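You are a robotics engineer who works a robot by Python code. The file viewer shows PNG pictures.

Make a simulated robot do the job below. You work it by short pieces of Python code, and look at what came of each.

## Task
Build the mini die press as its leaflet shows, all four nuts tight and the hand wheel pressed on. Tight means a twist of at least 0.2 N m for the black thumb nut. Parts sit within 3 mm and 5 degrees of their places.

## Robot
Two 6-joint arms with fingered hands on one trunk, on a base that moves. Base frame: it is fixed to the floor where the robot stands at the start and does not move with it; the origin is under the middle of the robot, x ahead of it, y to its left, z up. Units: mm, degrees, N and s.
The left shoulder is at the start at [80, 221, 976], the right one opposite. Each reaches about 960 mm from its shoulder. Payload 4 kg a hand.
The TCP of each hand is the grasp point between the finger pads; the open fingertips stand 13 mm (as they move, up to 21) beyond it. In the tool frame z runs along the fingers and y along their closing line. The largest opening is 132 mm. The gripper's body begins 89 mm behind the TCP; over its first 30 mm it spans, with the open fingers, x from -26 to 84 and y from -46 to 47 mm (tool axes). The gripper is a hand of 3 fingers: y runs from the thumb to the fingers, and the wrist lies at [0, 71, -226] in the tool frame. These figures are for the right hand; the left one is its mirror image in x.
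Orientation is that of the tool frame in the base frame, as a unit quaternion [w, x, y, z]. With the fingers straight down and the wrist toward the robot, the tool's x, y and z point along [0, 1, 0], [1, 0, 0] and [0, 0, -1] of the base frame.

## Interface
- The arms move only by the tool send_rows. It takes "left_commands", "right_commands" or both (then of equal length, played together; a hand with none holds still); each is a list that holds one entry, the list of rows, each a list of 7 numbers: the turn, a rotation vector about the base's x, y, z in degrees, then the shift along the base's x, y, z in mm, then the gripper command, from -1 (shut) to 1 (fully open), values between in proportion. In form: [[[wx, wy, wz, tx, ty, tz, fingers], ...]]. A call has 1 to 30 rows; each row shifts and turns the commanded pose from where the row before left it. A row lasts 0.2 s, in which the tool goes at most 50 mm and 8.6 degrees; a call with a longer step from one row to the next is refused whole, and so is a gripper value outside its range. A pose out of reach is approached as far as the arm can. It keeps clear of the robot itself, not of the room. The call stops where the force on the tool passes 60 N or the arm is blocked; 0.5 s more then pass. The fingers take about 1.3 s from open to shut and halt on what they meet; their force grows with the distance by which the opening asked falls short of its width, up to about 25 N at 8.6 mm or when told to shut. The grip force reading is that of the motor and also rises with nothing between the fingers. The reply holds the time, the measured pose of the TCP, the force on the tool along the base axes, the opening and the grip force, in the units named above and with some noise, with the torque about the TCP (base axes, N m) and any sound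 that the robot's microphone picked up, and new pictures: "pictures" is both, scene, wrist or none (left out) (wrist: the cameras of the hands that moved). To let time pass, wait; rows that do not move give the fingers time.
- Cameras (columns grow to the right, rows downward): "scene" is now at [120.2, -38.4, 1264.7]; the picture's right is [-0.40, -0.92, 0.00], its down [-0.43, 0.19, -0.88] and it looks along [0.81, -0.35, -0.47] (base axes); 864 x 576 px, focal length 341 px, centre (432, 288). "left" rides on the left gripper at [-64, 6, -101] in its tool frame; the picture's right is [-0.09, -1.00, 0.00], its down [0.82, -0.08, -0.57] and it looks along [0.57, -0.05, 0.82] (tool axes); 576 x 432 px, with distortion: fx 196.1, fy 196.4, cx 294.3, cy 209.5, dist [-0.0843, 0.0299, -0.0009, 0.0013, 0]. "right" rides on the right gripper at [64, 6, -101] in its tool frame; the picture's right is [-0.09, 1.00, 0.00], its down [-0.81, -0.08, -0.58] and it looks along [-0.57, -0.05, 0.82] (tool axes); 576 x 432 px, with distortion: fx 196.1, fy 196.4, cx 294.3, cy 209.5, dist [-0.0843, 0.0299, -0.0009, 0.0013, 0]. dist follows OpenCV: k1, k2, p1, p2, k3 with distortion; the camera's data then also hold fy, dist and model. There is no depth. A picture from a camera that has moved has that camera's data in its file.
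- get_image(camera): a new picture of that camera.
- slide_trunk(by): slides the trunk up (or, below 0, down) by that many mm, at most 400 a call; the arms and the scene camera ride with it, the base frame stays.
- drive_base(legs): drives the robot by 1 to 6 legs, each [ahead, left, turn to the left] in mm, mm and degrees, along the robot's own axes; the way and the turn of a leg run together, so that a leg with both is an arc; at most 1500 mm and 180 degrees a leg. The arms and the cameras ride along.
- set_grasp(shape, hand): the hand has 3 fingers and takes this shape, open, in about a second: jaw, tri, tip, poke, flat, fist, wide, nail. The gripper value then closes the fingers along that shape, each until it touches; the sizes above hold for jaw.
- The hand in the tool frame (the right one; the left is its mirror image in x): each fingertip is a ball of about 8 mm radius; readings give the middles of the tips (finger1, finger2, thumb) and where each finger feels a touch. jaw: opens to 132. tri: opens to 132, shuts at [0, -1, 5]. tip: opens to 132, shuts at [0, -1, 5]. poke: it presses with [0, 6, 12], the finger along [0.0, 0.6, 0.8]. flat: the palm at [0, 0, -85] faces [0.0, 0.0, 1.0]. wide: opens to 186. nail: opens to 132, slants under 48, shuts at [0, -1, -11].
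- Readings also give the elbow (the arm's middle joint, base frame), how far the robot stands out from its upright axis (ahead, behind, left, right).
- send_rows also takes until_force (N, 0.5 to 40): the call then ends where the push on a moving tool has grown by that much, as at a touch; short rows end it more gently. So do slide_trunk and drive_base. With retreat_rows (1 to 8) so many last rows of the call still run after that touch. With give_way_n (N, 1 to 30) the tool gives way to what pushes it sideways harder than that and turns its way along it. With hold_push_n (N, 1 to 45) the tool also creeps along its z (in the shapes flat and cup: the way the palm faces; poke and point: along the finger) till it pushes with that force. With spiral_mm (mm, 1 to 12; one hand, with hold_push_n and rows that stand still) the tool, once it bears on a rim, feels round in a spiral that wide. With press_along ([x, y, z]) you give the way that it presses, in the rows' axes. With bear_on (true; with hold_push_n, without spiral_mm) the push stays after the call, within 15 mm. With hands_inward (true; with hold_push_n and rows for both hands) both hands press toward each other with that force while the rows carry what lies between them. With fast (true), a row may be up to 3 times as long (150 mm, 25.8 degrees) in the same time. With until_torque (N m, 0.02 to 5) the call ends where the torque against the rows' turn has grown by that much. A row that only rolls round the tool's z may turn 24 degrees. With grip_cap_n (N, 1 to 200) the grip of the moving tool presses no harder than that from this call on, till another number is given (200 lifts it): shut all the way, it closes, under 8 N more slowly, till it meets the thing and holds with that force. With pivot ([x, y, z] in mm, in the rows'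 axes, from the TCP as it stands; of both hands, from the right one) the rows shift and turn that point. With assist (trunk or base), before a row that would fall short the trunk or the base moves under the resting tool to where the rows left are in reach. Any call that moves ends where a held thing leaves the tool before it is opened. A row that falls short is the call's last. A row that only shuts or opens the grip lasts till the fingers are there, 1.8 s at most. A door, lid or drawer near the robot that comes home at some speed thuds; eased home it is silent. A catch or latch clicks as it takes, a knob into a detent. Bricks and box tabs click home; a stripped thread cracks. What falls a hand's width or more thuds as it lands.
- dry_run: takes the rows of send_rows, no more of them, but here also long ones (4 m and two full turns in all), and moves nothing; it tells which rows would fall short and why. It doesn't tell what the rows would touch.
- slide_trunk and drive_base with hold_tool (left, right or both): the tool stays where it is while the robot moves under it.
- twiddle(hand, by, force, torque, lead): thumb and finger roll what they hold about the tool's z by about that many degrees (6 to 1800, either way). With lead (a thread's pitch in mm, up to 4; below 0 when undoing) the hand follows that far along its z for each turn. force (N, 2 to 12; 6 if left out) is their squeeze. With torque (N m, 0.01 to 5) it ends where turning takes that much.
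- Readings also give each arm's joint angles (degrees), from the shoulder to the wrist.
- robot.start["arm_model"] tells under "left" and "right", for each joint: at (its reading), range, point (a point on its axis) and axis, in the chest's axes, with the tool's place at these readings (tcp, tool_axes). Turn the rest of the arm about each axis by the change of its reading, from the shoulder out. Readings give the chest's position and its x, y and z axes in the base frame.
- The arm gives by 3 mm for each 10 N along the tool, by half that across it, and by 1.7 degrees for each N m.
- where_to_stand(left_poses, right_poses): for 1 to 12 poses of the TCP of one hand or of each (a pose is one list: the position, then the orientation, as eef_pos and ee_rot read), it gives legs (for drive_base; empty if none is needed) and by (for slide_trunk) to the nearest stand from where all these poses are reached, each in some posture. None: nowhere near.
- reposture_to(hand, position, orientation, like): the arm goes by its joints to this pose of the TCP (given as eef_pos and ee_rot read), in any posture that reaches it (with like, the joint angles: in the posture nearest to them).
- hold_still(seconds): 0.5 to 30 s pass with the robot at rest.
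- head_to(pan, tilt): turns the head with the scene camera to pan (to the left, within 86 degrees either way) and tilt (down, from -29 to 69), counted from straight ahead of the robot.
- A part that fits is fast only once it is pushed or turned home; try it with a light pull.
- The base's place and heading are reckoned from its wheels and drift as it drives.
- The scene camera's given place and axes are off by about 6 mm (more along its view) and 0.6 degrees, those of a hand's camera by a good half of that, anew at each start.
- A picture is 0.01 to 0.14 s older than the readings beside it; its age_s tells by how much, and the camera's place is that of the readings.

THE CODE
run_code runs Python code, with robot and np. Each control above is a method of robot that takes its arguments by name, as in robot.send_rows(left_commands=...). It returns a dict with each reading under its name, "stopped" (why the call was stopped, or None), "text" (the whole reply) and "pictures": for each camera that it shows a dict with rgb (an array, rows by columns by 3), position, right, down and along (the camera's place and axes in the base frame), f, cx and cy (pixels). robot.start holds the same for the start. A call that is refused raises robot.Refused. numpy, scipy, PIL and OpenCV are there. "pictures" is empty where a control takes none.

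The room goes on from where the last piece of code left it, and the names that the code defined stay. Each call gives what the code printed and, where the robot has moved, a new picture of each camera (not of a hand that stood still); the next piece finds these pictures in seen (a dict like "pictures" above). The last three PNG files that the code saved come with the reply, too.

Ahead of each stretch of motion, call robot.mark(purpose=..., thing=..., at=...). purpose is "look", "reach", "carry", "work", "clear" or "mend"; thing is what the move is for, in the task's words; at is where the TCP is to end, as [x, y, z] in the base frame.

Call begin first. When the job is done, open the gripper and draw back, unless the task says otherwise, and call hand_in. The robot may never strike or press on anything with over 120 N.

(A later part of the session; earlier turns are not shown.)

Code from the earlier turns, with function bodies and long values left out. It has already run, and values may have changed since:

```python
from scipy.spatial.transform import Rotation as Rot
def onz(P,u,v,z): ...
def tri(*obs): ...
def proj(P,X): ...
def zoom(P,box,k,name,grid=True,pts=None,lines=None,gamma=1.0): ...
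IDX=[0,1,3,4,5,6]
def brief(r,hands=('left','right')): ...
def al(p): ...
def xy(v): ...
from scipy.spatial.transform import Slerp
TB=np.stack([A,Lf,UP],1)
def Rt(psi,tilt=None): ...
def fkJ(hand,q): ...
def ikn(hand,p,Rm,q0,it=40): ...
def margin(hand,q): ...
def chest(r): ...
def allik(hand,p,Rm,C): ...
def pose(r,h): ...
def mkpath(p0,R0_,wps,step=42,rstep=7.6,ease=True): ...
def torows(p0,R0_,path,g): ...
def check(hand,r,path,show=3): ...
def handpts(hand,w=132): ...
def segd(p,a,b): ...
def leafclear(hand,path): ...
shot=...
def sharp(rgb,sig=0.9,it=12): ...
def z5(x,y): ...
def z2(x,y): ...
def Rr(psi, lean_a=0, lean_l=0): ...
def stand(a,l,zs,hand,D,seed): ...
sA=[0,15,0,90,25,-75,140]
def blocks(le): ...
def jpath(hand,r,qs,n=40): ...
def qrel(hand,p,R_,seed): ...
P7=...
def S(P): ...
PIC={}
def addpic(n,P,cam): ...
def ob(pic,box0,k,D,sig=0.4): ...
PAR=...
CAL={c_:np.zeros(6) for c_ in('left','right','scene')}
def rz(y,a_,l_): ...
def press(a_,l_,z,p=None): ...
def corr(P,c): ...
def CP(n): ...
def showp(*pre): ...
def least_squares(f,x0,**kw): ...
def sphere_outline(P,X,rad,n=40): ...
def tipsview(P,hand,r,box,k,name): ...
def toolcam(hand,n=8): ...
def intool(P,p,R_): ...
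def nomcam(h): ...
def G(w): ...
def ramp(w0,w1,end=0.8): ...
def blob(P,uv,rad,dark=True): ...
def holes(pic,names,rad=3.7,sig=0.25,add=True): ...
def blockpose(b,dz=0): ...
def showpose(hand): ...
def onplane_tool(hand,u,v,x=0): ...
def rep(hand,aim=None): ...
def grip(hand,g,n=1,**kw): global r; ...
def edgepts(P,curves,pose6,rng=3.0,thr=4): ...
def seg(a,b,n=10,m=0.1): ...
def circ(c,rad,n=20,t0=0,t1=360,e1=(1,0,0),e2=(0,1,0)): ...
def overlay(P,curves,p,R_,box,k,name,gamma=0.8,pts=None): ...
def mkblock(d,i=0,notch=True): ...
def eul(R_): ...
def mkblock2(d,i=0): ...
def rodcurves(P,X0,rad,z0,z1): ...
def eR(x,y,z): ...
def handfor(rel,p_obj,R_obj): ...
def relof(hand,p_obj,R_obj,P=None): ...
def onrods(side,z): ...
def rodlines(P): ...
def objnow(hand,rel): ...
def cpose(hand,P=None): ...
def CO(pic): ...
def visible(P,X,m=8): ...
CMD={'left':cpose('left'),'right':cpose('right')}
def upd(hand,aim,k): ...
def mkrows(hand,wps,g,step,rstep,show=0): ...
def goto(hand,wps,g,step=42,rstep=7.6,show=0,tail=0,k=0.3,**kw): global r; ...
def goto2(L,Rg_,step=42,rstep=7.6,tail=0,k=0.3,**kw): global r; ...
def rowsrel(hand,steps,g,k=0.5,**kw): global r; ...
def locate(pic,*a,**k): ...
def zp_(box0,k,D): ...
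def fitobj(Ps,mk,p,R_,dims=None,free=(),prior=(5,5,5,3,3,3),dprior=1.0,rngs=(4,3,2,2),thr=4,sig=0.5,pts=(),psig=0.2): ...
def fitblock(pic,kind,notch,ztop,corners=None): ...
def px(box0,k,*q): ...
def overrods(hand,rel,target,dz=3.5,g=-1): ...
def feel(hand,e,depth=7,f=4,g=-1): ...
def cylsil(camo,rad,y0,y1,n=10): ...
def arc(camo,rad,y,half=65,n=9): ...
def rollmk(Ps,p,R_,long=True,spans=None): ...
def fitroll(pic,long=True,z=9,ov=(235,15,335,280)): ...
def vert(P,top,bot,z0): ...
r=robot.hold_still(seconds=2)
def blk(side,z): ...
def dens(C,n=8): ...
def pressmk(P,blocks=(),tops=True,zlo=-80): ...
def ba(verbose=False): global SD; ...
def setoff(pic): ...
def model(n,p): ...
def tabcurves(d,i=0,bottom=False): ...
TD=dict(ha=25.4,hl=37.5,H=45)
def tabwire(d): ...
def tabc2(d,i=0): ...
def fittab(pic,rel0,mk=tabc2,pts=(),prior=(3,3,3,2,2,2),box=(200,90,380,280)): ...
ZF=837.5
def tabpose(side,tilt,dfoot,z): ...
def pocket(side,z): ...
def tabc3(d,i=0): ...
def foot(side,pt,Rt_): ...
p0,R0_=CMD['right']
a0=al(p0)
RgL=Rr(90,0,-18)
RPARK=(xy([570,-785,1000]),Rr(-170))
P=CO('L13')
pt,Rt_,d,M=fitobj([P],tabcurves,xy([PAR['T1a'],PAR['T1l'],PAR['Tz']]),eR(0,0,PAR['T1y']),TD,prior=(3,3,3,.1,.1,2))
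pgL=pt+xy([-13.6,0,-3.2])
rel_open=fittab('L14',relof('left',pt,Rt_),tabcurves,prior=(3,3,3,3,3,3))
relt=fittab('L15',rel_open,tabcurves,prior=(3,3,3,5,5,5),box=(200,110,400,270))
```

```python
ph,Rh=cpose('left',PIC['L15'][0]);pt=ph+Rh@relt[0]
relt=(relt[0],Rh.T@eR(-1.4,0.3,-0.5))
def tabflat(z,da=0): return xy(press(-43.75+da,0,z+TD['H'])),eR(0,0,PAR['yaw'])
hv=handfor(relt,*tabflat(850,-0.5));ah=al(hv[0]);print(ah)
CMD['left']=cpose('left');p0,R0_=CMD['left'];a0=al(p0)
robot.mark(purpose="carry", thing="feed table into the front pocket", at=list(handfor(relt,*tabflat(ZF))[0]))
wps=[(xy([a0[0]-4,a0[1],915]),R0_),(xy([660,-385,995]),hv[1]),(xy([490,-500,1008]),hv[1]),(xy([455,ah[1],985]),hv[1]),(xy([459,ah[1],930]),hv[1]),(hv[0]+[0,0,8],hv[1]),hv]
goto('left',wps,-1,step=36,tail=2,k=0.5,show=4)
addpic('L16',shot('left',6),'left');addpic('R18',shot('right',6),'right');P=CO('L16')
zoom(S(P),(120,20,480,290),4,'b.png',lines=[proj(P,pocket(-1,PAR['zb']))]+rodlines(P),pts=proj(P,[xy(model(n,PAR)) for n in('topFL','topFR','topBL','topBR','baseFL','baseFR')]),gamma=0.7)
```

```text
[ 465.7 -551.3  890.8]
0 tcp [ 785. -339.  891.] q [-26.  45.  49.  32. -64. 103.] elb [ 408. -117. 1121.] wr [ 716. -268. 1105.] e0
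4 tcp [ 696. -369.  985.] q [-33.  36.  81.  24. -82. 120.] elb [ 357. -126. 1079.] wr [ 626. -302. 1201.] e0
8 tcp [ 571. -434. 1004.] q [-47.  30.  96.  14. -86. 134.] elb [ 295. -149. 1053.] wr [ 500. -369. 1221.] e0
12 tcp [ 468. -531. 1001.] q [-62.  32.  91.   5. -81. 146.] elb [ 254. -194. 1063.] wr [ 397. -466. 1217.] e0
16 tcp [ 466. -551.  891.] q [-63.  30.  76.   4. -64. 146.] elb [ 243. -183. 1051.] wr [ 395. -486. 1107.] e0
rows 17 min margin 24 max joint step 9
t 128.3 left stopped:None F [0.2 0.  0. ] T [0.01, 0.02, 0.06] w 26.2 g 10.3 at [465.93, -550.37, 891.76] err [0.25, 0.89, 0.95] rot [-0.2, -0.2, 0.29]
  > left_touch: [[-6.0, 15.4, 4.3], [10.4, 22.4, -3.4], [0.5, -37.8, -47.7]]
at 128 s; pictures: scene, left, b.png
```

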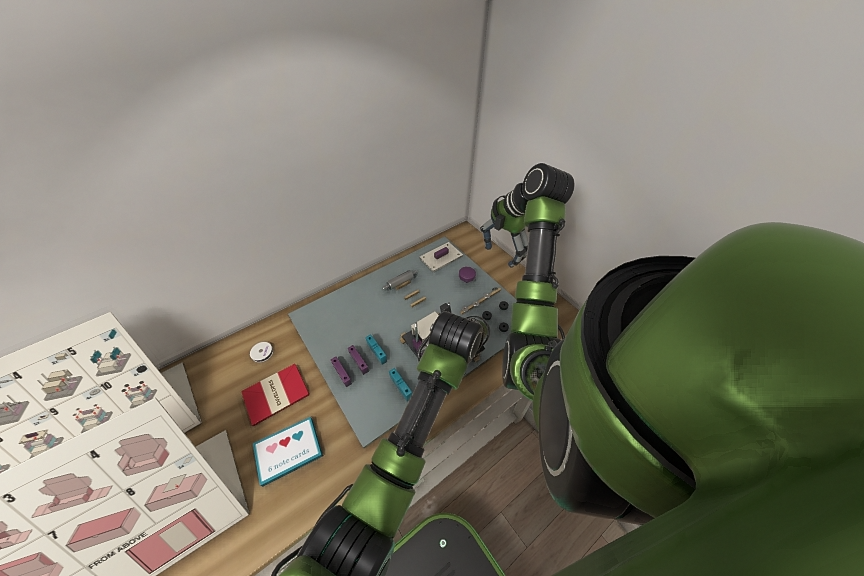

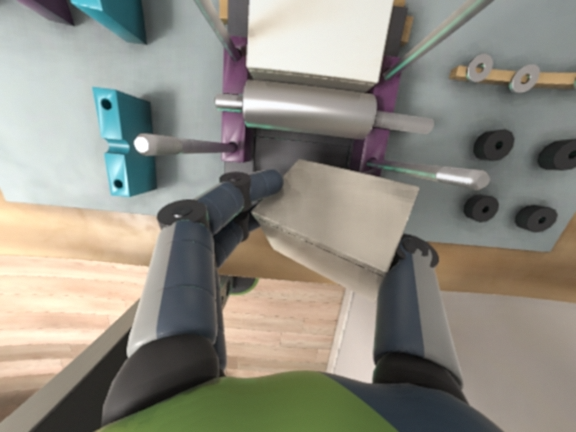

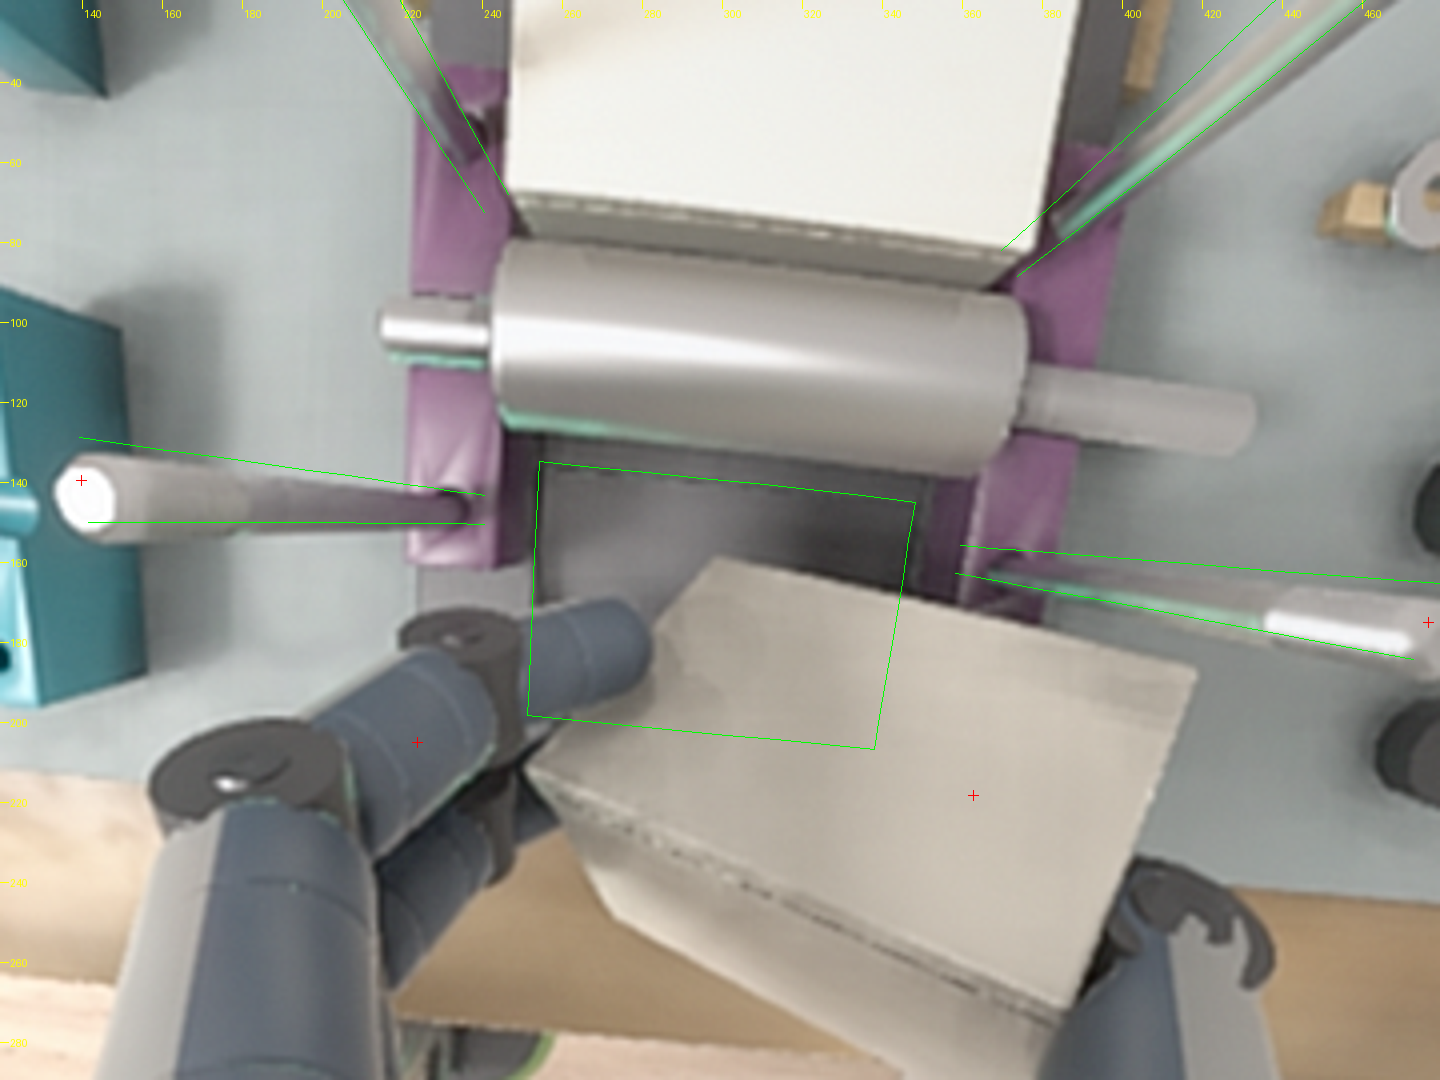

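```python
print(r['left_fingertips'],r['text'][-400:])
B=(120,20);P=CO('L16');ph,Rh=cpose('left',PIC['L16'][0])
cs=px(B,4,(716,556),(1198,671),(1064,1009),(523,766),(615,916))
fs=[lambda d:(d['ha'],d['hl'],0),lambda d:(d['ha'],-d['hl'],0),lambda d:(-d['ha'],-d['hl'],0),lambda d:(-d['ha'],d['hl'],0),lambda d:(-d['ha'],d['hl'],-d['H'])]
pt,Rt_,d,M=fitobj([P],tabcurves,ph+xy([5,-15,25]),eR(-40,10,0),TD,prior=(30,30,30,30,30,30),pts=[(0,f,np.array(c_)) for f,c_ in zip(fs,cs)],psig=0.4,rngs=(2,))
print(al(pt),eul(Rt_));relt=(Rh.T@(pt-ph),Rh.T@Rt_)
for n,t in zip(('f1','f2','th'),r['left_fingertips']): print(n,'tip in table frame',Rt_.T@(ph+Rh@np.array(t)-pt))
for t in r['left_touch']: print('touch',Rt_.T@(ph+Rh@np.array(t)-pt))
overlay(P,tabwire(TD),pt,Rt_,(200,130,460,330),5,'a.png')
overlay(CO('R18'),tabwire(TD),pt,Rt_,(270,210,420,380),6,'b.png')
```

```text
[[-12.6, 17.8, 4.0], [11.3, 20.5, 4.7], [0.5, -18.4, 1.6]] 100.0, 138.1]
right_elbow: [479.3, -445.7, 1053.1]
left joints allow a turn about the tool's z of: [120.0, -20.0]
trunk travel left (down, up): [-611.0, 229.0]
robot x, y, heading: [131.4, -174.4, 20.0]
stands out: [588.0, 290.0, 315.0, 666.0]
chest position: [132.9, -173.0, 1359.8]
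chest axes: [[0.94, 0.3412, -0.0021], [-0.3412, 0.94, 0.0024], [0.0027, -0.0015, 1.0]]
head pan, tilt: [-36.1, 49.9]
fit n=41 med 0.27px dx [4.6, 4.34, -8.17, 9.79, 44.72, -7.38] sd [0.09, 0.08, 0.3, 0.32, 0.29, 0.14] {} [[0.1, -0.1], [0.4, -0.5], [0.9, 1.0], [0.5, 0.3], [0.4, 0.4]]
[ 473.9 -567.3  907. ] [-46.92, 38.59, -39.32]
f1 tip in table frame [-5.  37.2  6.5]
f2 tip in table frame [-14.8  42.3 -14.8]
th tip in table frame [  6.8   8.1 -15.9]
touch [-6.  36.2 -0.4]
touch [-21.7  39.  -11.4]
touch [-21.2 -36.4  -9.5]
at 128 s; pictures: a.png, b.png
```

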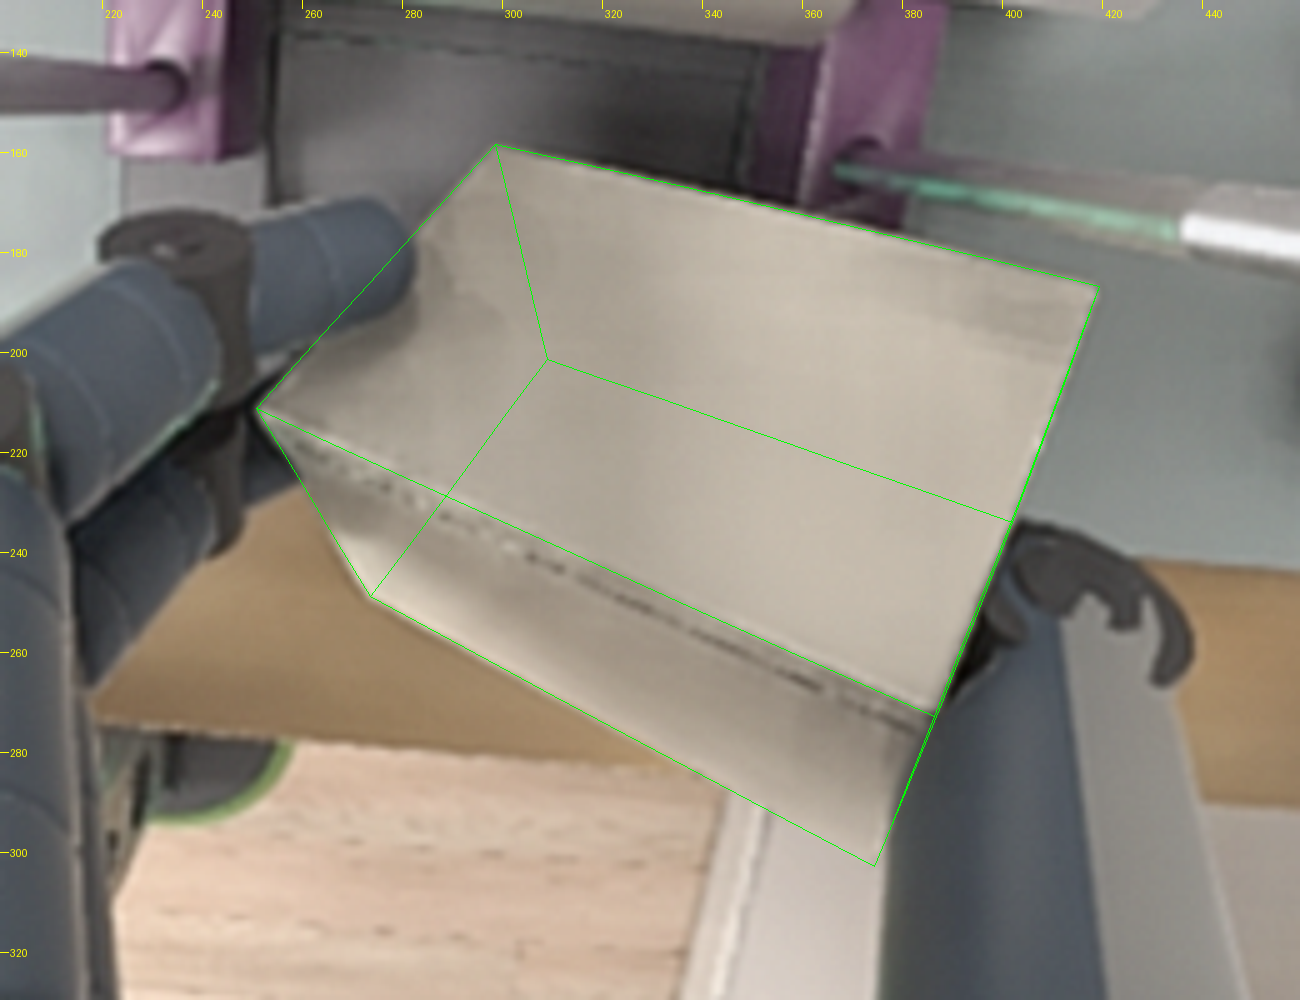

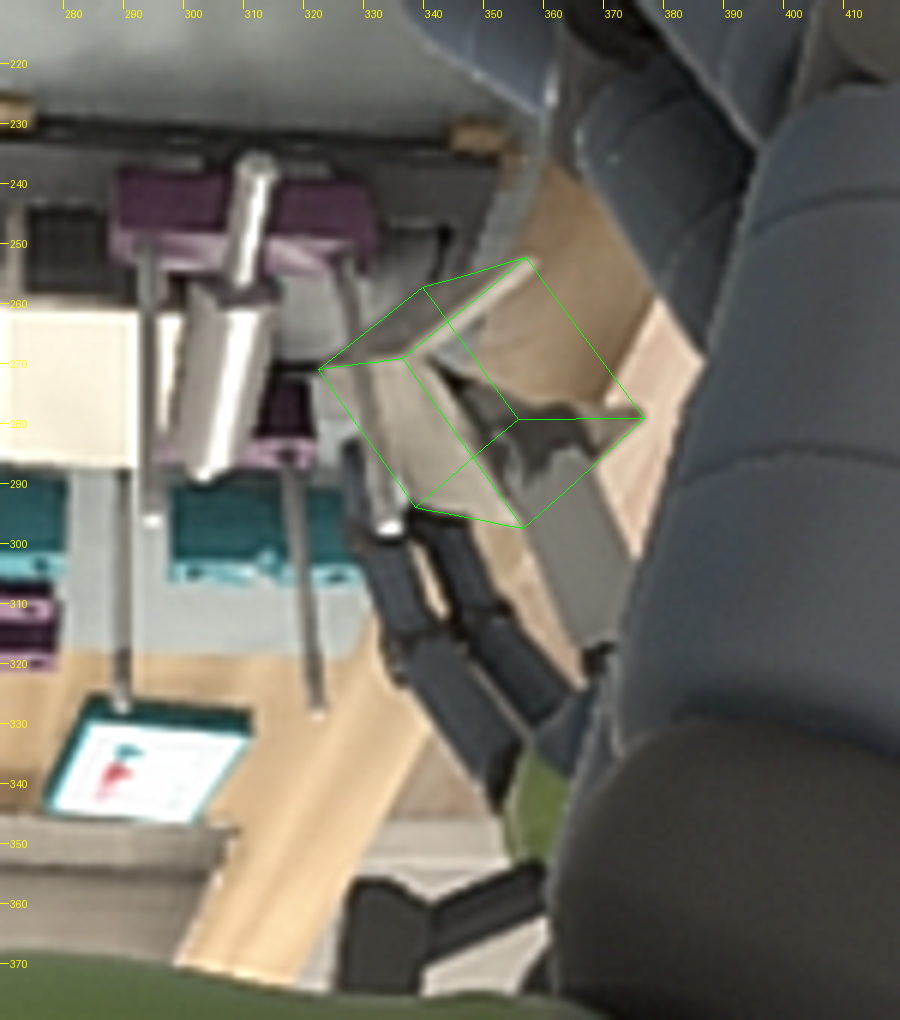

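```python
np.set_printoptions(precision=2)
Rth=relt[1].T;pth=-Rth@relt[0]
print('tool axes in table frame (cols x,y,z)\n',Rth,'\nTCP',pth)
for n,t in dict(thumbtip=[0.5,-18.4,1.6],thdj=[0,-31,-17],thkn=[0,-50,-42],thbase=[0,-37,-81],thopen60=[0,-38,4],thopen90=[0,-53,4],thopen132=[0,-75,4],thknopen=[0,-64,-42],f1=[-12,18,4],f1o90=[-12,53,5],f2=[12,20,5],f2o90=[12,53,5],f2o132=[12,74,5],f2kn=[12,50,-42],body=[0,0,-110],wrist=[0,71,-226],cam=[-64,6,-101]).items(): print(n,(pth+Rth@np.array(t)).round(0))
C=chest(r)
for place in([760,-350],[720,-400],[700,-330]):
  for yaw in range(-180,180,30):
    p_,R_=handfor(relt,xy(place+[875.5]),eR(0,0,yaw))
    q,e,ps=ikn('left',C[1].T@(p_-C[0]),C[1].T@R_,r['left_joint angles'],80)
    if e<1 and margin('left',q)>0: print(place,yaw,q[IDX].round(),'m%.0f'%margin('left',q),'elb',al(C[1]@ps[2]+C[0]).round(),'wr',al(C[1]@ps[4]+C[0]).round())
np.set_printoptions(precision=1)
```

```text
tool axes in table frame (cols x,y,z)
 [[-0.38 -0.51  0.77]
 [ 0.1   0.8   0.59]
 [-0.92  0.3  -0.25]] 
TCP [-3.66 21.92 -9.48]
thumbtip [  7.   8. -16.]
thdj [ -1. -13. -15.]
thkn [-10. -43. -14.]
thbase [-47. -55.  -0.]
thopen60 [ 19.  -6. -22.]
thopen90 [ 27. -18. -26.]
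thopen132 [ 38. -36. -33.]
thknopen [ -3. -54. -18.]
f1 [-5. 37.  6.]
f1o90 [-22.  66.  16.]
f2 [-15.  42. -16.]
f2o90 [-32.  69.  -6.]
f2o132 [-42.  86.   1.]
f2kn [-66.  39.   5.]
body [-88. -43.  18.]
wrist [-214.  -54.   68.]
cam [-60. -39.  76.]
[760, -350] -90 [-15.  42.  27.  72. -73. -21.] m25 elb [ 413.  -59. 1105.] wr [ 707. -136.  944.]
[760, -350] -60 [-24.  21.  62.  64. -42.  11.] m60 elb [ 301.  -56. 1024.] wr [ 607. -192.  944.]
[760, -350] -30 [-36.  21.  62.  -9. -16.  95.] m60 elb [ 280.  -89. 1024.] wr [ 548. -290.  944.]
[720, -400] -90 [-21.  33.  42.  71. -69. -12.] m40 elb [ 367.  -72. 1068.] wr [ 667. -186.  944.]
[720, -400] -60 [-31.  19.  65.  59. -36.  18.] m63 elb [ 279.  -68. 1018.] wr [ 567. -242.  944.]
[720, -400] -30 [-44.  21.  61. -31. -18. 119.] m53 elb [ 268. -107. 1025.] wr [ 508. -339.  944.]
[700, -330] -90 [-14.  24.  58.  69. -77.  -9.] m38 elb [ 324.  -33. 1032.] wr [ 646. -116.  944.]
[700, -330] -60 [-24.  10.  77.  59. -43.  17.] m70 elb [238. -30. 998.] wr [ 547. -172.  944.]
[700, -330] -30 [-39.  10.  77. -14. -21. 101.] m68 elb [226. -54. 998.] wr [ 488. -269.  944.]
[700, -330] 0 [-49.  25.  56. -67. -45. 166.] m6 elb [ 270. -132. 1036.] wr [ 486. -384.  944.]
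at 128 s; pictures: none, as the robot has not moved
```

```python
def qof(hand,p,R_,seed=None):
    C=chest(r);q,e,ps=ikn(hand,C[1].T@(p-C[0]),C[1].T@R_,seed if seed is not None else r[hand+'_joint angles'],80)
    if e>1: print('IK fails',al(p),e)
    return q
PL=xy([765,-425,829+TD['H']]);RPL=eR(0,0,-90)
hp,hR=handfor(relt,PL,RPL)
CMD['left']=cpose('left');p0,R0_=CMD['left']
q1=qof('left',p0+xy([-14,6,95]),R0_);q2=qof('left',hp+xy([-10,0,75]),hR,[-22,42,0,27,72,-70,-15]);q3=qof('left',hp,hR,q2);print(q1,q2,q3)
qm=(q1+q2)/2+np.array([0,4,0,6,0,0,0])
r1=dict(r);r1['left_joint angles']=list(q1)
wps=[(p0+xy([-8,2,30]),R0_),(p0+xy([-14,6,95]),R0_)]+jpath('left',r1,[qm,q2],12)[:-1]+[(hp+xy([-10,0,75]),hR),(hp+[0,0,14],hR)]
path=mkpath(p0,R0_,wps,36,7.8);check('left',r,path,3)
def boxd(p,lo,hi): return np.linalg.norm(np.maximum(0,np.maximum(np.array(lo)-p,p-np.array(hi))))
def armclear(hand,path,rel=None,corners=None):
    c,Rc=chest(r);q=np.array(r[hand+'_joint angles']);m=dict(mailer=999,rods=999,low=999,obj=999)
    for p,R_ in path:
        q,e,ps=ikn(hand,Rc.T@(p-c),Rc.T@R_,q);E=Rc@ps[2]+c;W=Rc@ps[4]+c
        pts=[(al(p+R_@x[:3]),x[3]) for x in handpts(hand,60)]+[(al(E+(W-E)*t),65 if t<0.2 else 45) for t in np.linspace(0,0.9,8)]
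        for v,rad in pts:
            m['mailer']=min(m['mailer'],np.hypot(segd(v[[0,2]],np.array([440,830.]),np.array([612,1086.])),max(0,-45-v[1]))-rad)
            m['rods']=min(m['rods'],min(boxd(v,model('ft'+n,PAR),model('top'+n,PAR)) for n in('FL','FR','BL','BR'))-rad-3)
            m['low']=min(m['low'],boxd(v,[450,-425,800],[650,-300,864])-rad)
        if rel is not None:
            for x in corners:
                v=al(p+R_@(rel[0]+rel[1]@x));m['obj']=min(m['obj'],min(boxd(v,model('ft'+n,PAR),model('top'+n,PAR)) for n in('FL','FR','BL','BR'))-3)
    print({k:round(v) for k,v in m.items()})
TCN=np.vstack(tabwire(TD))[::2]
armclear('left',[(p0,R0_)],relt,TCN);armclear('left',path+[(hp,hR),(hp+xy([-38,15,3]),hR)],relt,TCN)
```

```text
IK fails [ 786.9 -421.3  864.2] 19.97092027628832
[-64.   32.1   0.   88.5   2.9 -78.3 148.3] [-21.6  38.8   0.   45.1  68.2 -71.3  -3.4] [-21.3  53.2   0.    5.   78.  -63.1 -29.7]
0 tcp [ 461. -549.  909.] q [-63.  29.  79.   4. -66. 147.] elb [ 240. -182. 1052.] wr [ 389. -484. 1124.] e0
3 tcp [ 473. -546.  996.] q [-62.  33.  88.   6. -78. 141.] elb [ 253. -196. 1066.] wr [ 398. -474. 1208.] e0
6 tcp [ 570. -552. 1020.] q [-53.  37.  82.  19. -77. 110.] elb [ 297. -194. 1084.] wr [ 486. -450. 1216.] e0
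9 tcp [ 659. -542. 1020.] q [-43.  39.  73.  34. -75.  75.] elb [ 337. -172. 1094.] wr [ 575. -401. 1191.] e0
12 tcp [ 734. -496.  983.] q [-32.  39.  60.  53. -73.  33.] elb [ 370. -129. 1094.] wr [ 662. -312. 1112.] e0
15 tcp [ 778. -420.  931.] q [-21.  40.  42.  69. -71.  -5.] elb [ 393.  -87. 1095.] wr [ 703. -210. 1009.] e0
17 tcp [ 787. -421.  878.] q [-21.  47.  20.  74. -66. -20.] elb [ 454. -110. 1184.] wr [ 700. -207.  964.] e12
rows 18 min margin 18 max joint step 22
{'mailer': 254, 'rods': 7, 'low': 79, 'obj': 6}
{'mailer': 53, 'rods': 11, 'low': 0, 'obj': 11}
at 128 s; pictures: none, as the robot has not moved
```

```python
for yaw in(-75,-82,-90):
    PL=xy([488,-338,829+TD['H']]);RPL=eR(0,0,yaw);hp,hR=handfor(relt,PL,RPL)
    q2=qof('left',hp+xy([0,0,70]),hR,[-30,0,0,90,60,-60,20]);q3=qof('left',hp,hR,q2)
    qr=qof('right',xy([488,-338,872]),Rr(yaw),sA);qr2=qof('right',xy([470,-380,930]),Rr(yaw-10),sA)
    print(yaw,q2[IDX].round(),q3[IDX].round(),'right',qr[IDX].round(),qr2[IDX].round())
    r1=dict(r);r1['left_joint angles']=list(q1)
    wps=[(p0+xy([-8,2,30]),R0_),(p0+xy([-14,6,95]),R0_)]+jpath('left',r1,[q2],12)[:-1]+[(hp+xy([0,0,70]),hR),(hp+[0,0,14],hR)]
    path=mkpath(p0,R0_,wps,36,7.8);check('left',r,path,3 if yaw==-82 else 0);armclear('left',path[3:]+[(hp,hR),(hp+RPL@[-14,-36,3],hR)],relt,TCN)
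```

```text
-75 [-33. -15. 115.  53. -55.  27.] [-33. -14. 103.  61. -49.  15.] right [  -4.    0.  115.   45. -116.   99.] [   3.   -0.  126.   48. -122.  110.]
rows 16 min margin 24 max joint step 12
{'mailer': 88, 'rods': -3, 'low': -14, 'obj': -2}
-82 [-29. -12. 113.  59. -65.  20.] [-29. -12. 101.  64. -59.   9.] right [  -4.   -1.  117.   44. -112.  104.] [   3.   -1.  128.   47. -118.  114.]
0 tcp [ 461. -549.  908.] q [-63.  29.  79.   4. -66. 147.] elb [ 240. -182. 1052.] wr [ 389. -484. 1124.] e0
3 tcp [ 463. -532.  975.] q [-62.  30.  90.   6. -78. 142.] elb [ 245. -182. 1053.] wr [ 390. -463. 1189.] e0
6 tcp [ 508. -473.  923.] q [-54.  19.  96.  20. -74. 110.] elb [ 236. -113. 1017.] wr [ 429. -378. 1124.] e0
9 tcp [ 527. -420.  898.] q [-44.   7. 102.  34. -71.  76.] elb [203. -45. 992.] wr [ 442. -281. 1069.] e0
12 tcp [ 522. -367.  910.] q [-35.  -5. 109.  49. -67.  41.] elb [148.  10. 984.] wr [ 427. -186. 1029.] e0
15 tcp [ 509. -331.  896.] q [-29. -13. 107.  62. -62.  14.] elb [106.  35. 986.] wr [ 405. -134.  973.] e0
16 tcp [ 509. -331.  878.] q [-29. -12. 104.  63. -60.  11.] elb [106.  34. 986.] wr [ 405. -134.  956.] e0
rows 17 min margin 24 max joint step 12
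{'mailer': 65, 'rods': -6, 'low': -14, 'obj': -2}
-90 [-25.  -9. 110.  63. -75.  14.] [-25.  -9.  98.  66. -70.   3.] right [  -4.   -2.  118.   42. -107.  110.] [   3.   -3.  129.   44. -114.  119.]
rows 18 min margin 24 max joint step 11
{'mailer': 41, 'rods': -9, 'low': -14, 'obj': -2}
at 128 s; pictures: none, as the robot has not moved
```

```python
P=CP('P8');print('mailer BR',al(onz(P,250,520,828)),'TR',al(tri((P,157,398),(corr(P7,CAL['scene']),181,463))[0]) if False else al(onz(P,157,398,1083)))
PL=xy([490,-345,829+TD['H']]);RPL=eR(0,0,-92);hp,hR=handfor(relt,PL,RPL)
sl=Slerp([0,1],Rot.from_matrix([R0_,hR]));S_=lambda t:sl([t]).as_matrix()[0]
wps=[(p0+xy([-8,2,30]),R0_),(p0+xy([-14,6,100]),R0_),(xy([480,-470,1012]),S_(0.25)),(xy([505,-370,985]),S_(0.65)),(hp+xy([0,0,65]),hR),(hp+[0,0,12],hR)]
path=mkpath(p0,R0_,wps,36,7.8);check('left',r,path,3);armclear('left',path[3:]+[(hp,hR),(hp+RPL@[-14,-36,3],hR)],relt,TCN)
print(robot.dry_run(left_commands=[torows(p0,R0_,path+[(hp,hR),(hp+RPL@[-14,-36,3],hR)],-1)])['text'])
```

```text
mailer BR [443.  -31.6 828. ] TR [ 609.7  -37.1 1083. ]
0 tcp [ 461. -549.  909.] q [-63.  29.  79.   4. -66. 147.] elb [ 240. -182. 1052.] wr [ 389. -484. 1124.] e0
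3 tcp [ 454. -538.  999.] q [-64.  30.  93.   3. -79. 144.] elb [ 241. -188. 1056.] wr [ 375. -465. 1209.] e0
6 tcp [ 486. -453. 1011.] q [-56.  15. 114.  14. -77. 117.] elb [ 219.  -98. 1008.] wr [ 381. -340. 1190.] e0
9 tcp [ 502. -383.  993.] q [-44.  -0. 122.  33. -71.  81.] elb [170. -12. 985.] wr [ 393. -228. 1134.] e0
12 tcp [ 510. -351.  963.] q [-31.  -8. 118.  54. -72.  40.] elb [135.  19. 984.] wr [ 419. -157. 1065.] e0
15 tcp [ 512. -342.  894.] q [-25.  -8. 102.  65. -74.   7.] elb [133.  18. 984.] wr [ 444. -129.  971.] e0
16 tcp [ 512. -342.  876.] q [-25.  -7.  99.  66. -73.   5.] elb [134.  18. 984.] wr [ 444. -129.  954.] e0
rows 17 min margin 24 max joint step 14
{'mailer': 41, 'rods': 40, 'low': -14, 'obj': 24}
every row is in reach
left fingertips at the last pose, as now bent (base frame): [[574.0, -135.0, 883.0], [576.0, -123.0, 861.0], [551.0, -155.0, 861.0]]
at 128 s; pictures: scene
```

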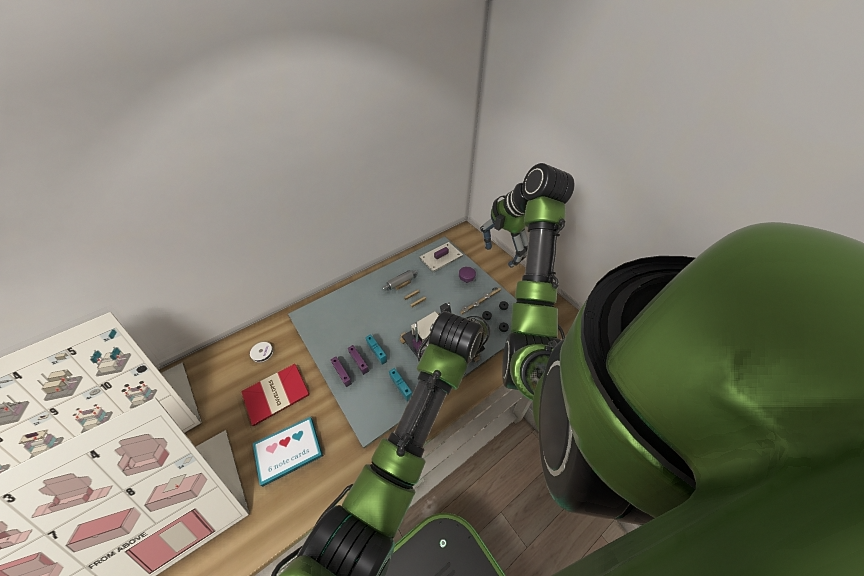

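```python
robot.mark(purpose="mend", thing="slipped feed table (set down to grip anew)", at=list(hp))
wps[-1]=(hp+[0,0,30],hR)
goto('left',wps,-1,step=32,rstep=7,tail=2,k=0.5)
print(r['left_fingertips'])
addpic('L17',shot('left',4),'left');rel2=fittab('L17',relt,tabcurves,prior=(3,3,3,5,5,5),box=(215,135,445,325))
```

```text
rows 18 min margin 24 max joint step 13
t 132.4 left stopped:None F [-0.7 -0.4 -0.9] T [0.02, -0.02, 0.0] w 25.5 g 9.9 at [512.33, -341.43, 893.69] err [0.29, 0.68, -0.47] rot [0.01, 0.11, -0.08]
  > left_touch: [[-4.9, 15.7, 5.8], [10.5, 21.6, -3.4], [1.7, -38.5, -48.5]]
[[-11.9, 17.0, 4.5], [11.3, 20.5, 4.7], [0.5, -18.4, 1.6]]
fit n=45 med 0.11px dx [0.09, 0.17, -0.68, -0.58, 0.71, 0.39] sd [0.22, 0.06, 0.31, 0.38, 0.35, 0.21] {} []
table [ 490.5 -344.4  902.5] [-0.68, 0.72, -91.69] in tool [-11.8 -16.7 -12.1]
at 132 s; pictures: scene, left, a.png
```

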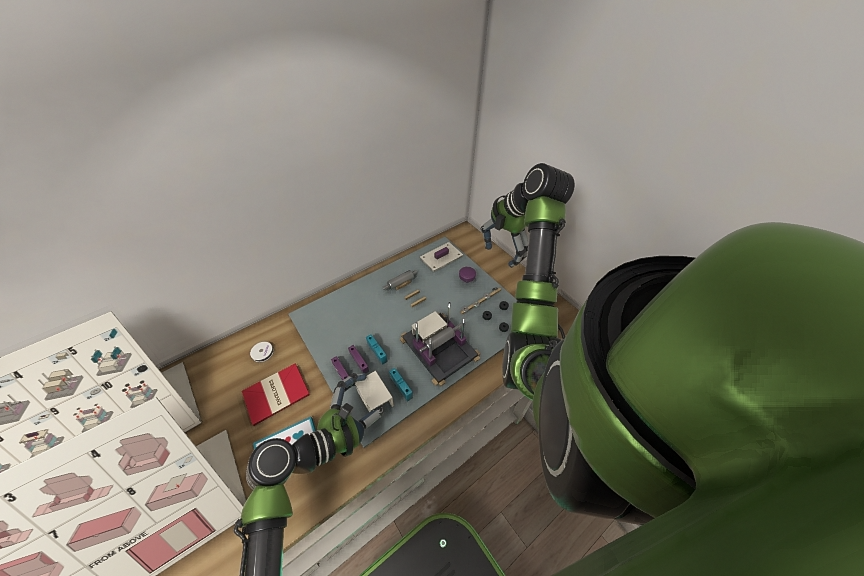

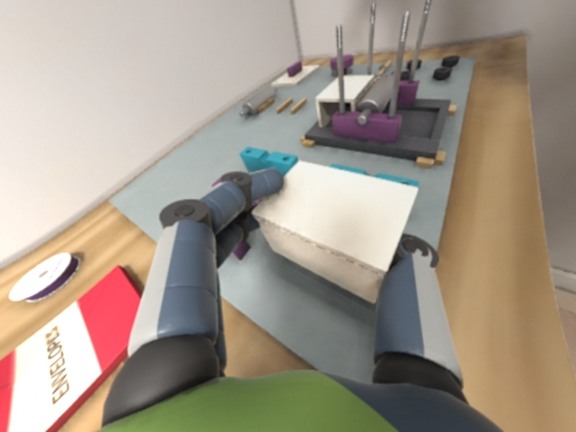

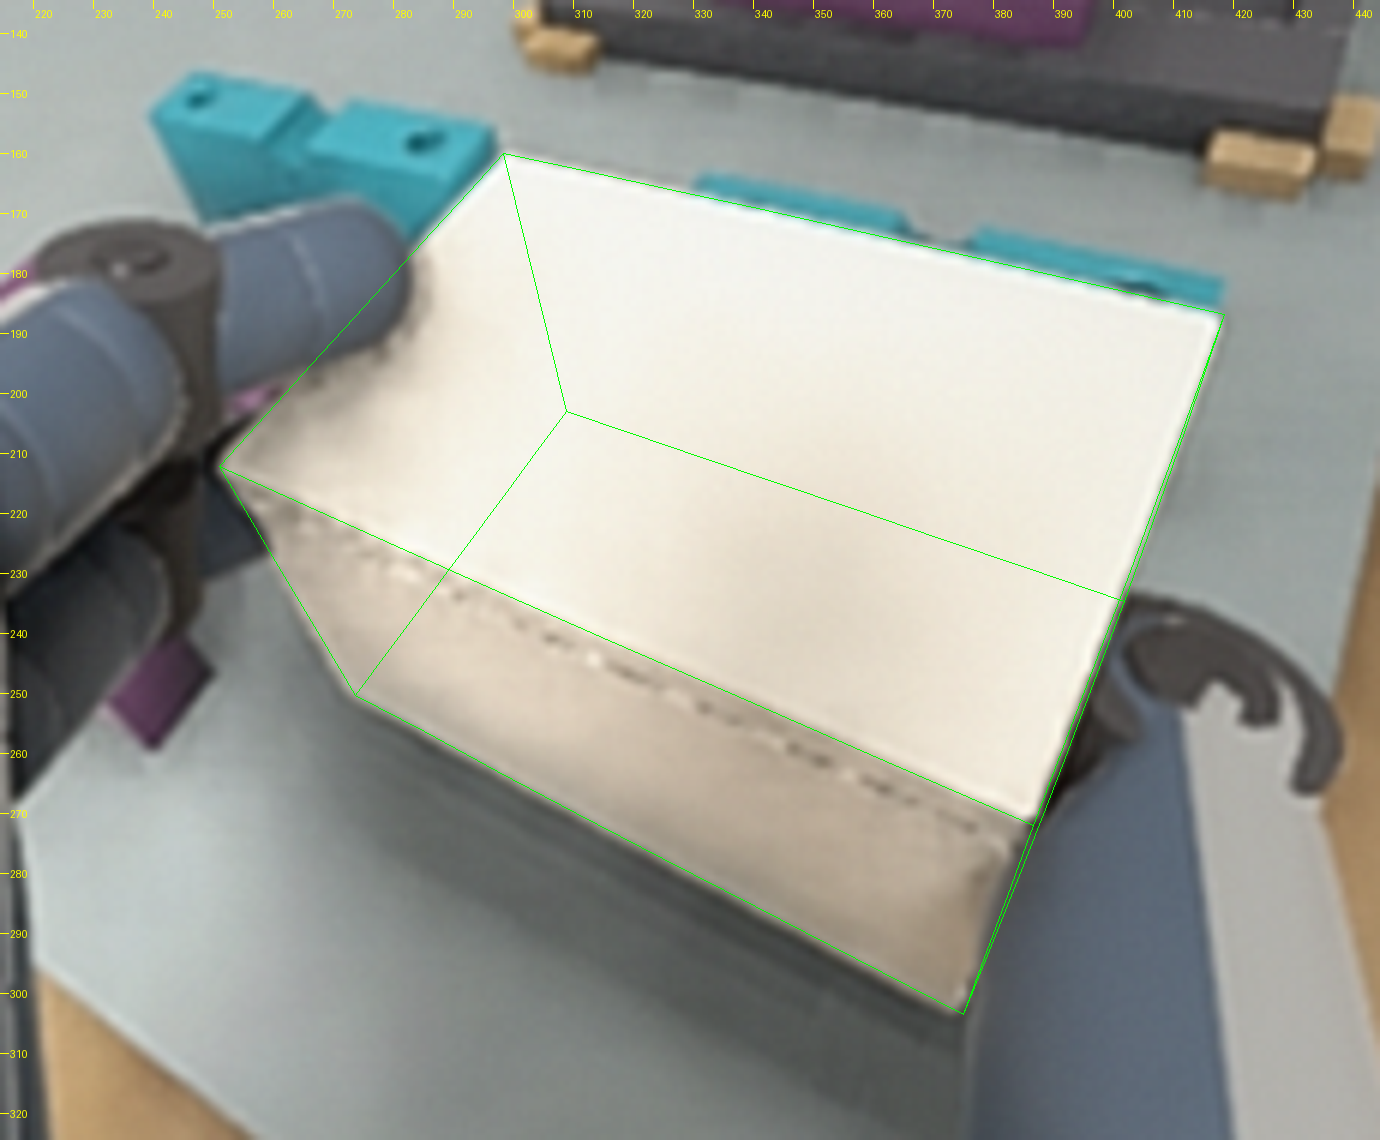

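```python
relt=rel2;Rth=relt[1].T;pth=-Rth@relt[0]
def fingerpts(w):
    out=[]
    for x,sg in((-12,1),(12,1),(0,-1)):
        B_=np.array([37.,-84]);T=np.array([w/2+8.5,4.5]);D=np.linalg.norm(T-B_);u=(T-B_)/D;a_=(45**2-52**2+D*D)/(2*D);h=np.sqrt(max(45**2-a_*a_,0));K=B_+u*a_+h*np.array([u[1],-u[0]])
        for t in np.linspace(0,1,9): q=T+(K-T)*t;out.append([x,sg*q[0],q[1],7.5+3*t])
        for t in np.linspace(0.2,1,5): q=K+(B_-K)*t;out.append([x,sg*q[0],q[1],11])
    return np.array(out)
UB=[([-25.4,-37.5,-4],[25.4,37.5,0]),([-25.4,-37.5,-45],[-21.4,37.5,0]),([21.4,-37.5,-45],[25.4,37.5,0]),([-300,-300,-60],[300,300,-44.6])]
def uclear(w,t,det=False):
    F=fingerpts(w);X=F[:,:3]@Rth.T+pth+t
    d=np.array([np.linalg.norm(np.maximum(0,np.maximum(np.array(lo)-X,X-np.array(hi))),axis=1)-F[:,3] for lo,hi in UB]).min(0)
    return [round(float(d[i*14:(i+1)*14].min()),1) for i in range(3)] if det else d.min()
print('now',uclear(21,np.zeros(3),True))
t=np.zeros(3);EX=[]
for w in(30,40,50,60,70,80,90):
    best=max(((min(uclear(w,t+np.array([x,y,z])),5)-0.05*np.linalg.norm([x,y,z]),(x,y,z)) for x in(-4,-2,0,2) for y in(-4,-2,0,2) for z in(-2,0,2)))
    t=t+best[1];EX.append((w,t.copy()));print(w,t,uclear(w,t,True))
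for k in range(8):
    best=max(((min(uclear(90,t+np.array([x,-5,z])),6)-0.05*np.linalg.norm([x,z]),(x,-5,z)) for x in(-4,-2,0,2) for z in(-2,0,2)))
    t=t+best[1];EX.append((90,t.copy()));print(90,t,uclear(90,t,True))
print([round(uclear(90,t+[0,0,z]),1) for z in range(0,70,10)])
```

```text
now [-0.3, -5.5, -5.7]
30 [2. 0. 0.] [2.2, -2.3, -2.1]
40 [-2. -2.  0.] [4.5, 0.6, 0.7]
50 [-6. -4.  0.] [6.9, 4.0, 2.8]
60 [-10.  -8.   0.] [8.2, 6.8, 4.2]
70 [-14. -12.   0.] [10.6, 11.5, 5.6]
80 [-16. -12.   0.] [15.7, 17.5, 5.1]
90 [-20. -12.   0.] [22.4, 25.2, 6.5]
90 [-20. -17.   0.] [20.0, 22.5, 6.5]
90 [-20. -22.   0.] [18.3, 20.5, 6.9]
90 [-20. -27.   0.] [17.5, 19.2, 8.7]
90 [-20. -32.   0.] [17.4, 18.8, 11.2]
90 [-20. -37.   0.] [17.4, 18.8, 11.2]
90 [-20. -42.   0.] [17.4, 18.8, 11.2]
90 [-20. -47.   0.] [17.4, 18.8, 11.2]
90 [-20. -52.   0.] [17.4, 18.8, 11.2]
[np.float64(11.2), np.float64(19.4), np.float64(23.1), np.float64(25.8), np.float64(28.4), np.float64(33.4), np.float64(39.9)]
at 132 s; pictures: none, as the robot has not moved
```

```python
CMD['left']=cpose('left')
rowsrel('left',[(0,0,-5)]*4+[(0,0,-2)]*6,-1,until_force=2)
pt,Rt_=objnow('left',relt)
if pt[2]<877.5:
    robot.mark(purpose="clear", thing="feed table on the mat", at=list(CMD['left'][0]+RPL@[-17,-38,20]))
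    T_=[(0,0,0),(1,0,0),(-2,-2,0),(-6,-4,0),(-10,-8,0),(-14,-11,0),(-17,-13,0),(-17,-20,0),(-17,-30,1),(-17,-38,8),(-17,-40,25)];W=[30,40,50,60,70,80,80,80,80,80]
    st=[TB.T@RPL@(np.array(b,float)-np.array(a_)) for a_,b in zip(T_[:-1],T_[1:])]
    rowsrel('left',st+[(0,0,0)],[G(w) for w in W+[80]])
```

```text
t 135.0 left stopped:stopped in row 10 (left hand): the force on the tool changed by as much as was asked; the commanded pose now lies on the row's line, as far along as the tool got F [-0.7  0.1  0.1] T [0.0, 0.01, -0.02] w 25.5 g 9.7 at [511.87, -342.69, 867.22] err [-0.46, -1.26, 5.54] rot [0.01, 0.05, -0.02]
  > left_touch: [[-6.0, 16.2, 5.4], [11.3, 22.3, -4.3], [2.1, -37.3, -48.0]]
  > stopped in row 10 (left hand): the force on the tool changed by as much as was asked; the commanded pose now lies on the row's line, as far along as the tool got
  obj [490.02, -345.64, 876.07] [-0.74, 0.72, -91.71]
t 137.9 left stopped:None F [-0.2 -0.2 -0.3] T [0.03, -0.01, -0.01] w 79.3 g 0.0 at [472.81, -323.61, 891.16] err [0.33, 0.7, -1.06] rot [0.26, -0.0, 0.14]
at 138 s; pictures: scene, left
```

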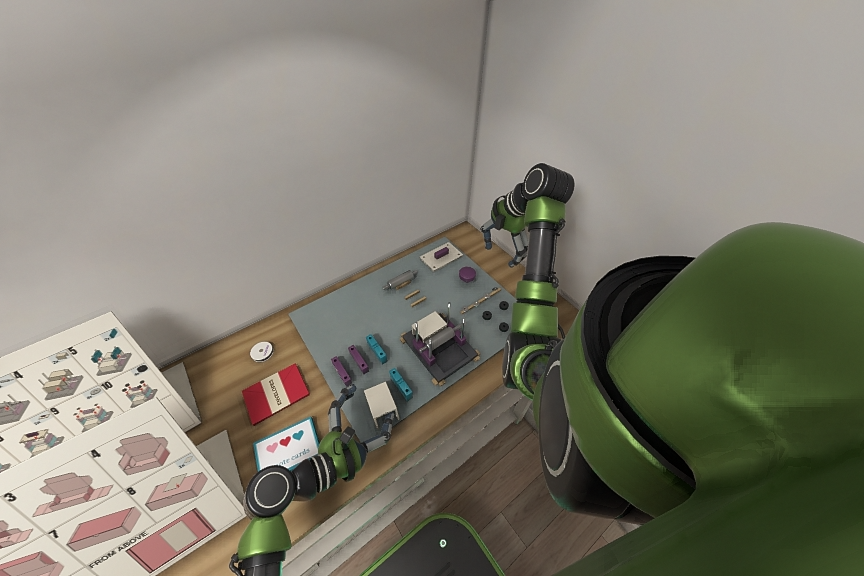

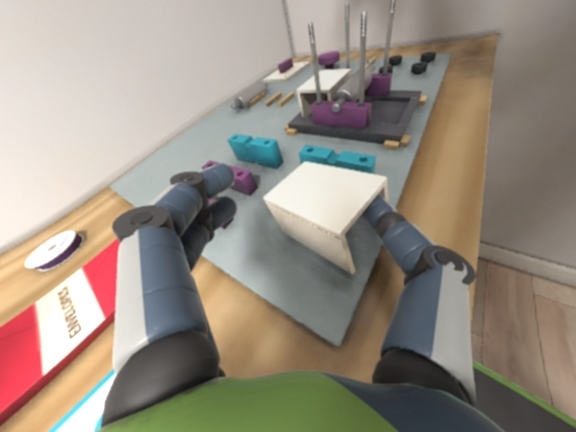

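```python
addpic('L18',shot('left',4),'left');P=CO('L18');ph,Rh=cpose('left');addpic('P9',shot('scene',4),'scene')
zoom(S(P),(240,140,420,290),7,'a.png',gamma=1.2);zoom(PIC['P9'][0],(330,360,430,450),10,'b.png')
print([al(ph+Rh@np.array(t)) for t in r['left_fingertips']])
```

```text
[array([ 512.9, -309.3,  915.5]), array([ 516.5, -299.5,  893.4]), array([ 435.1, -350.6,  875.4])]
at 138 s; pictures: a.png, b.png
```

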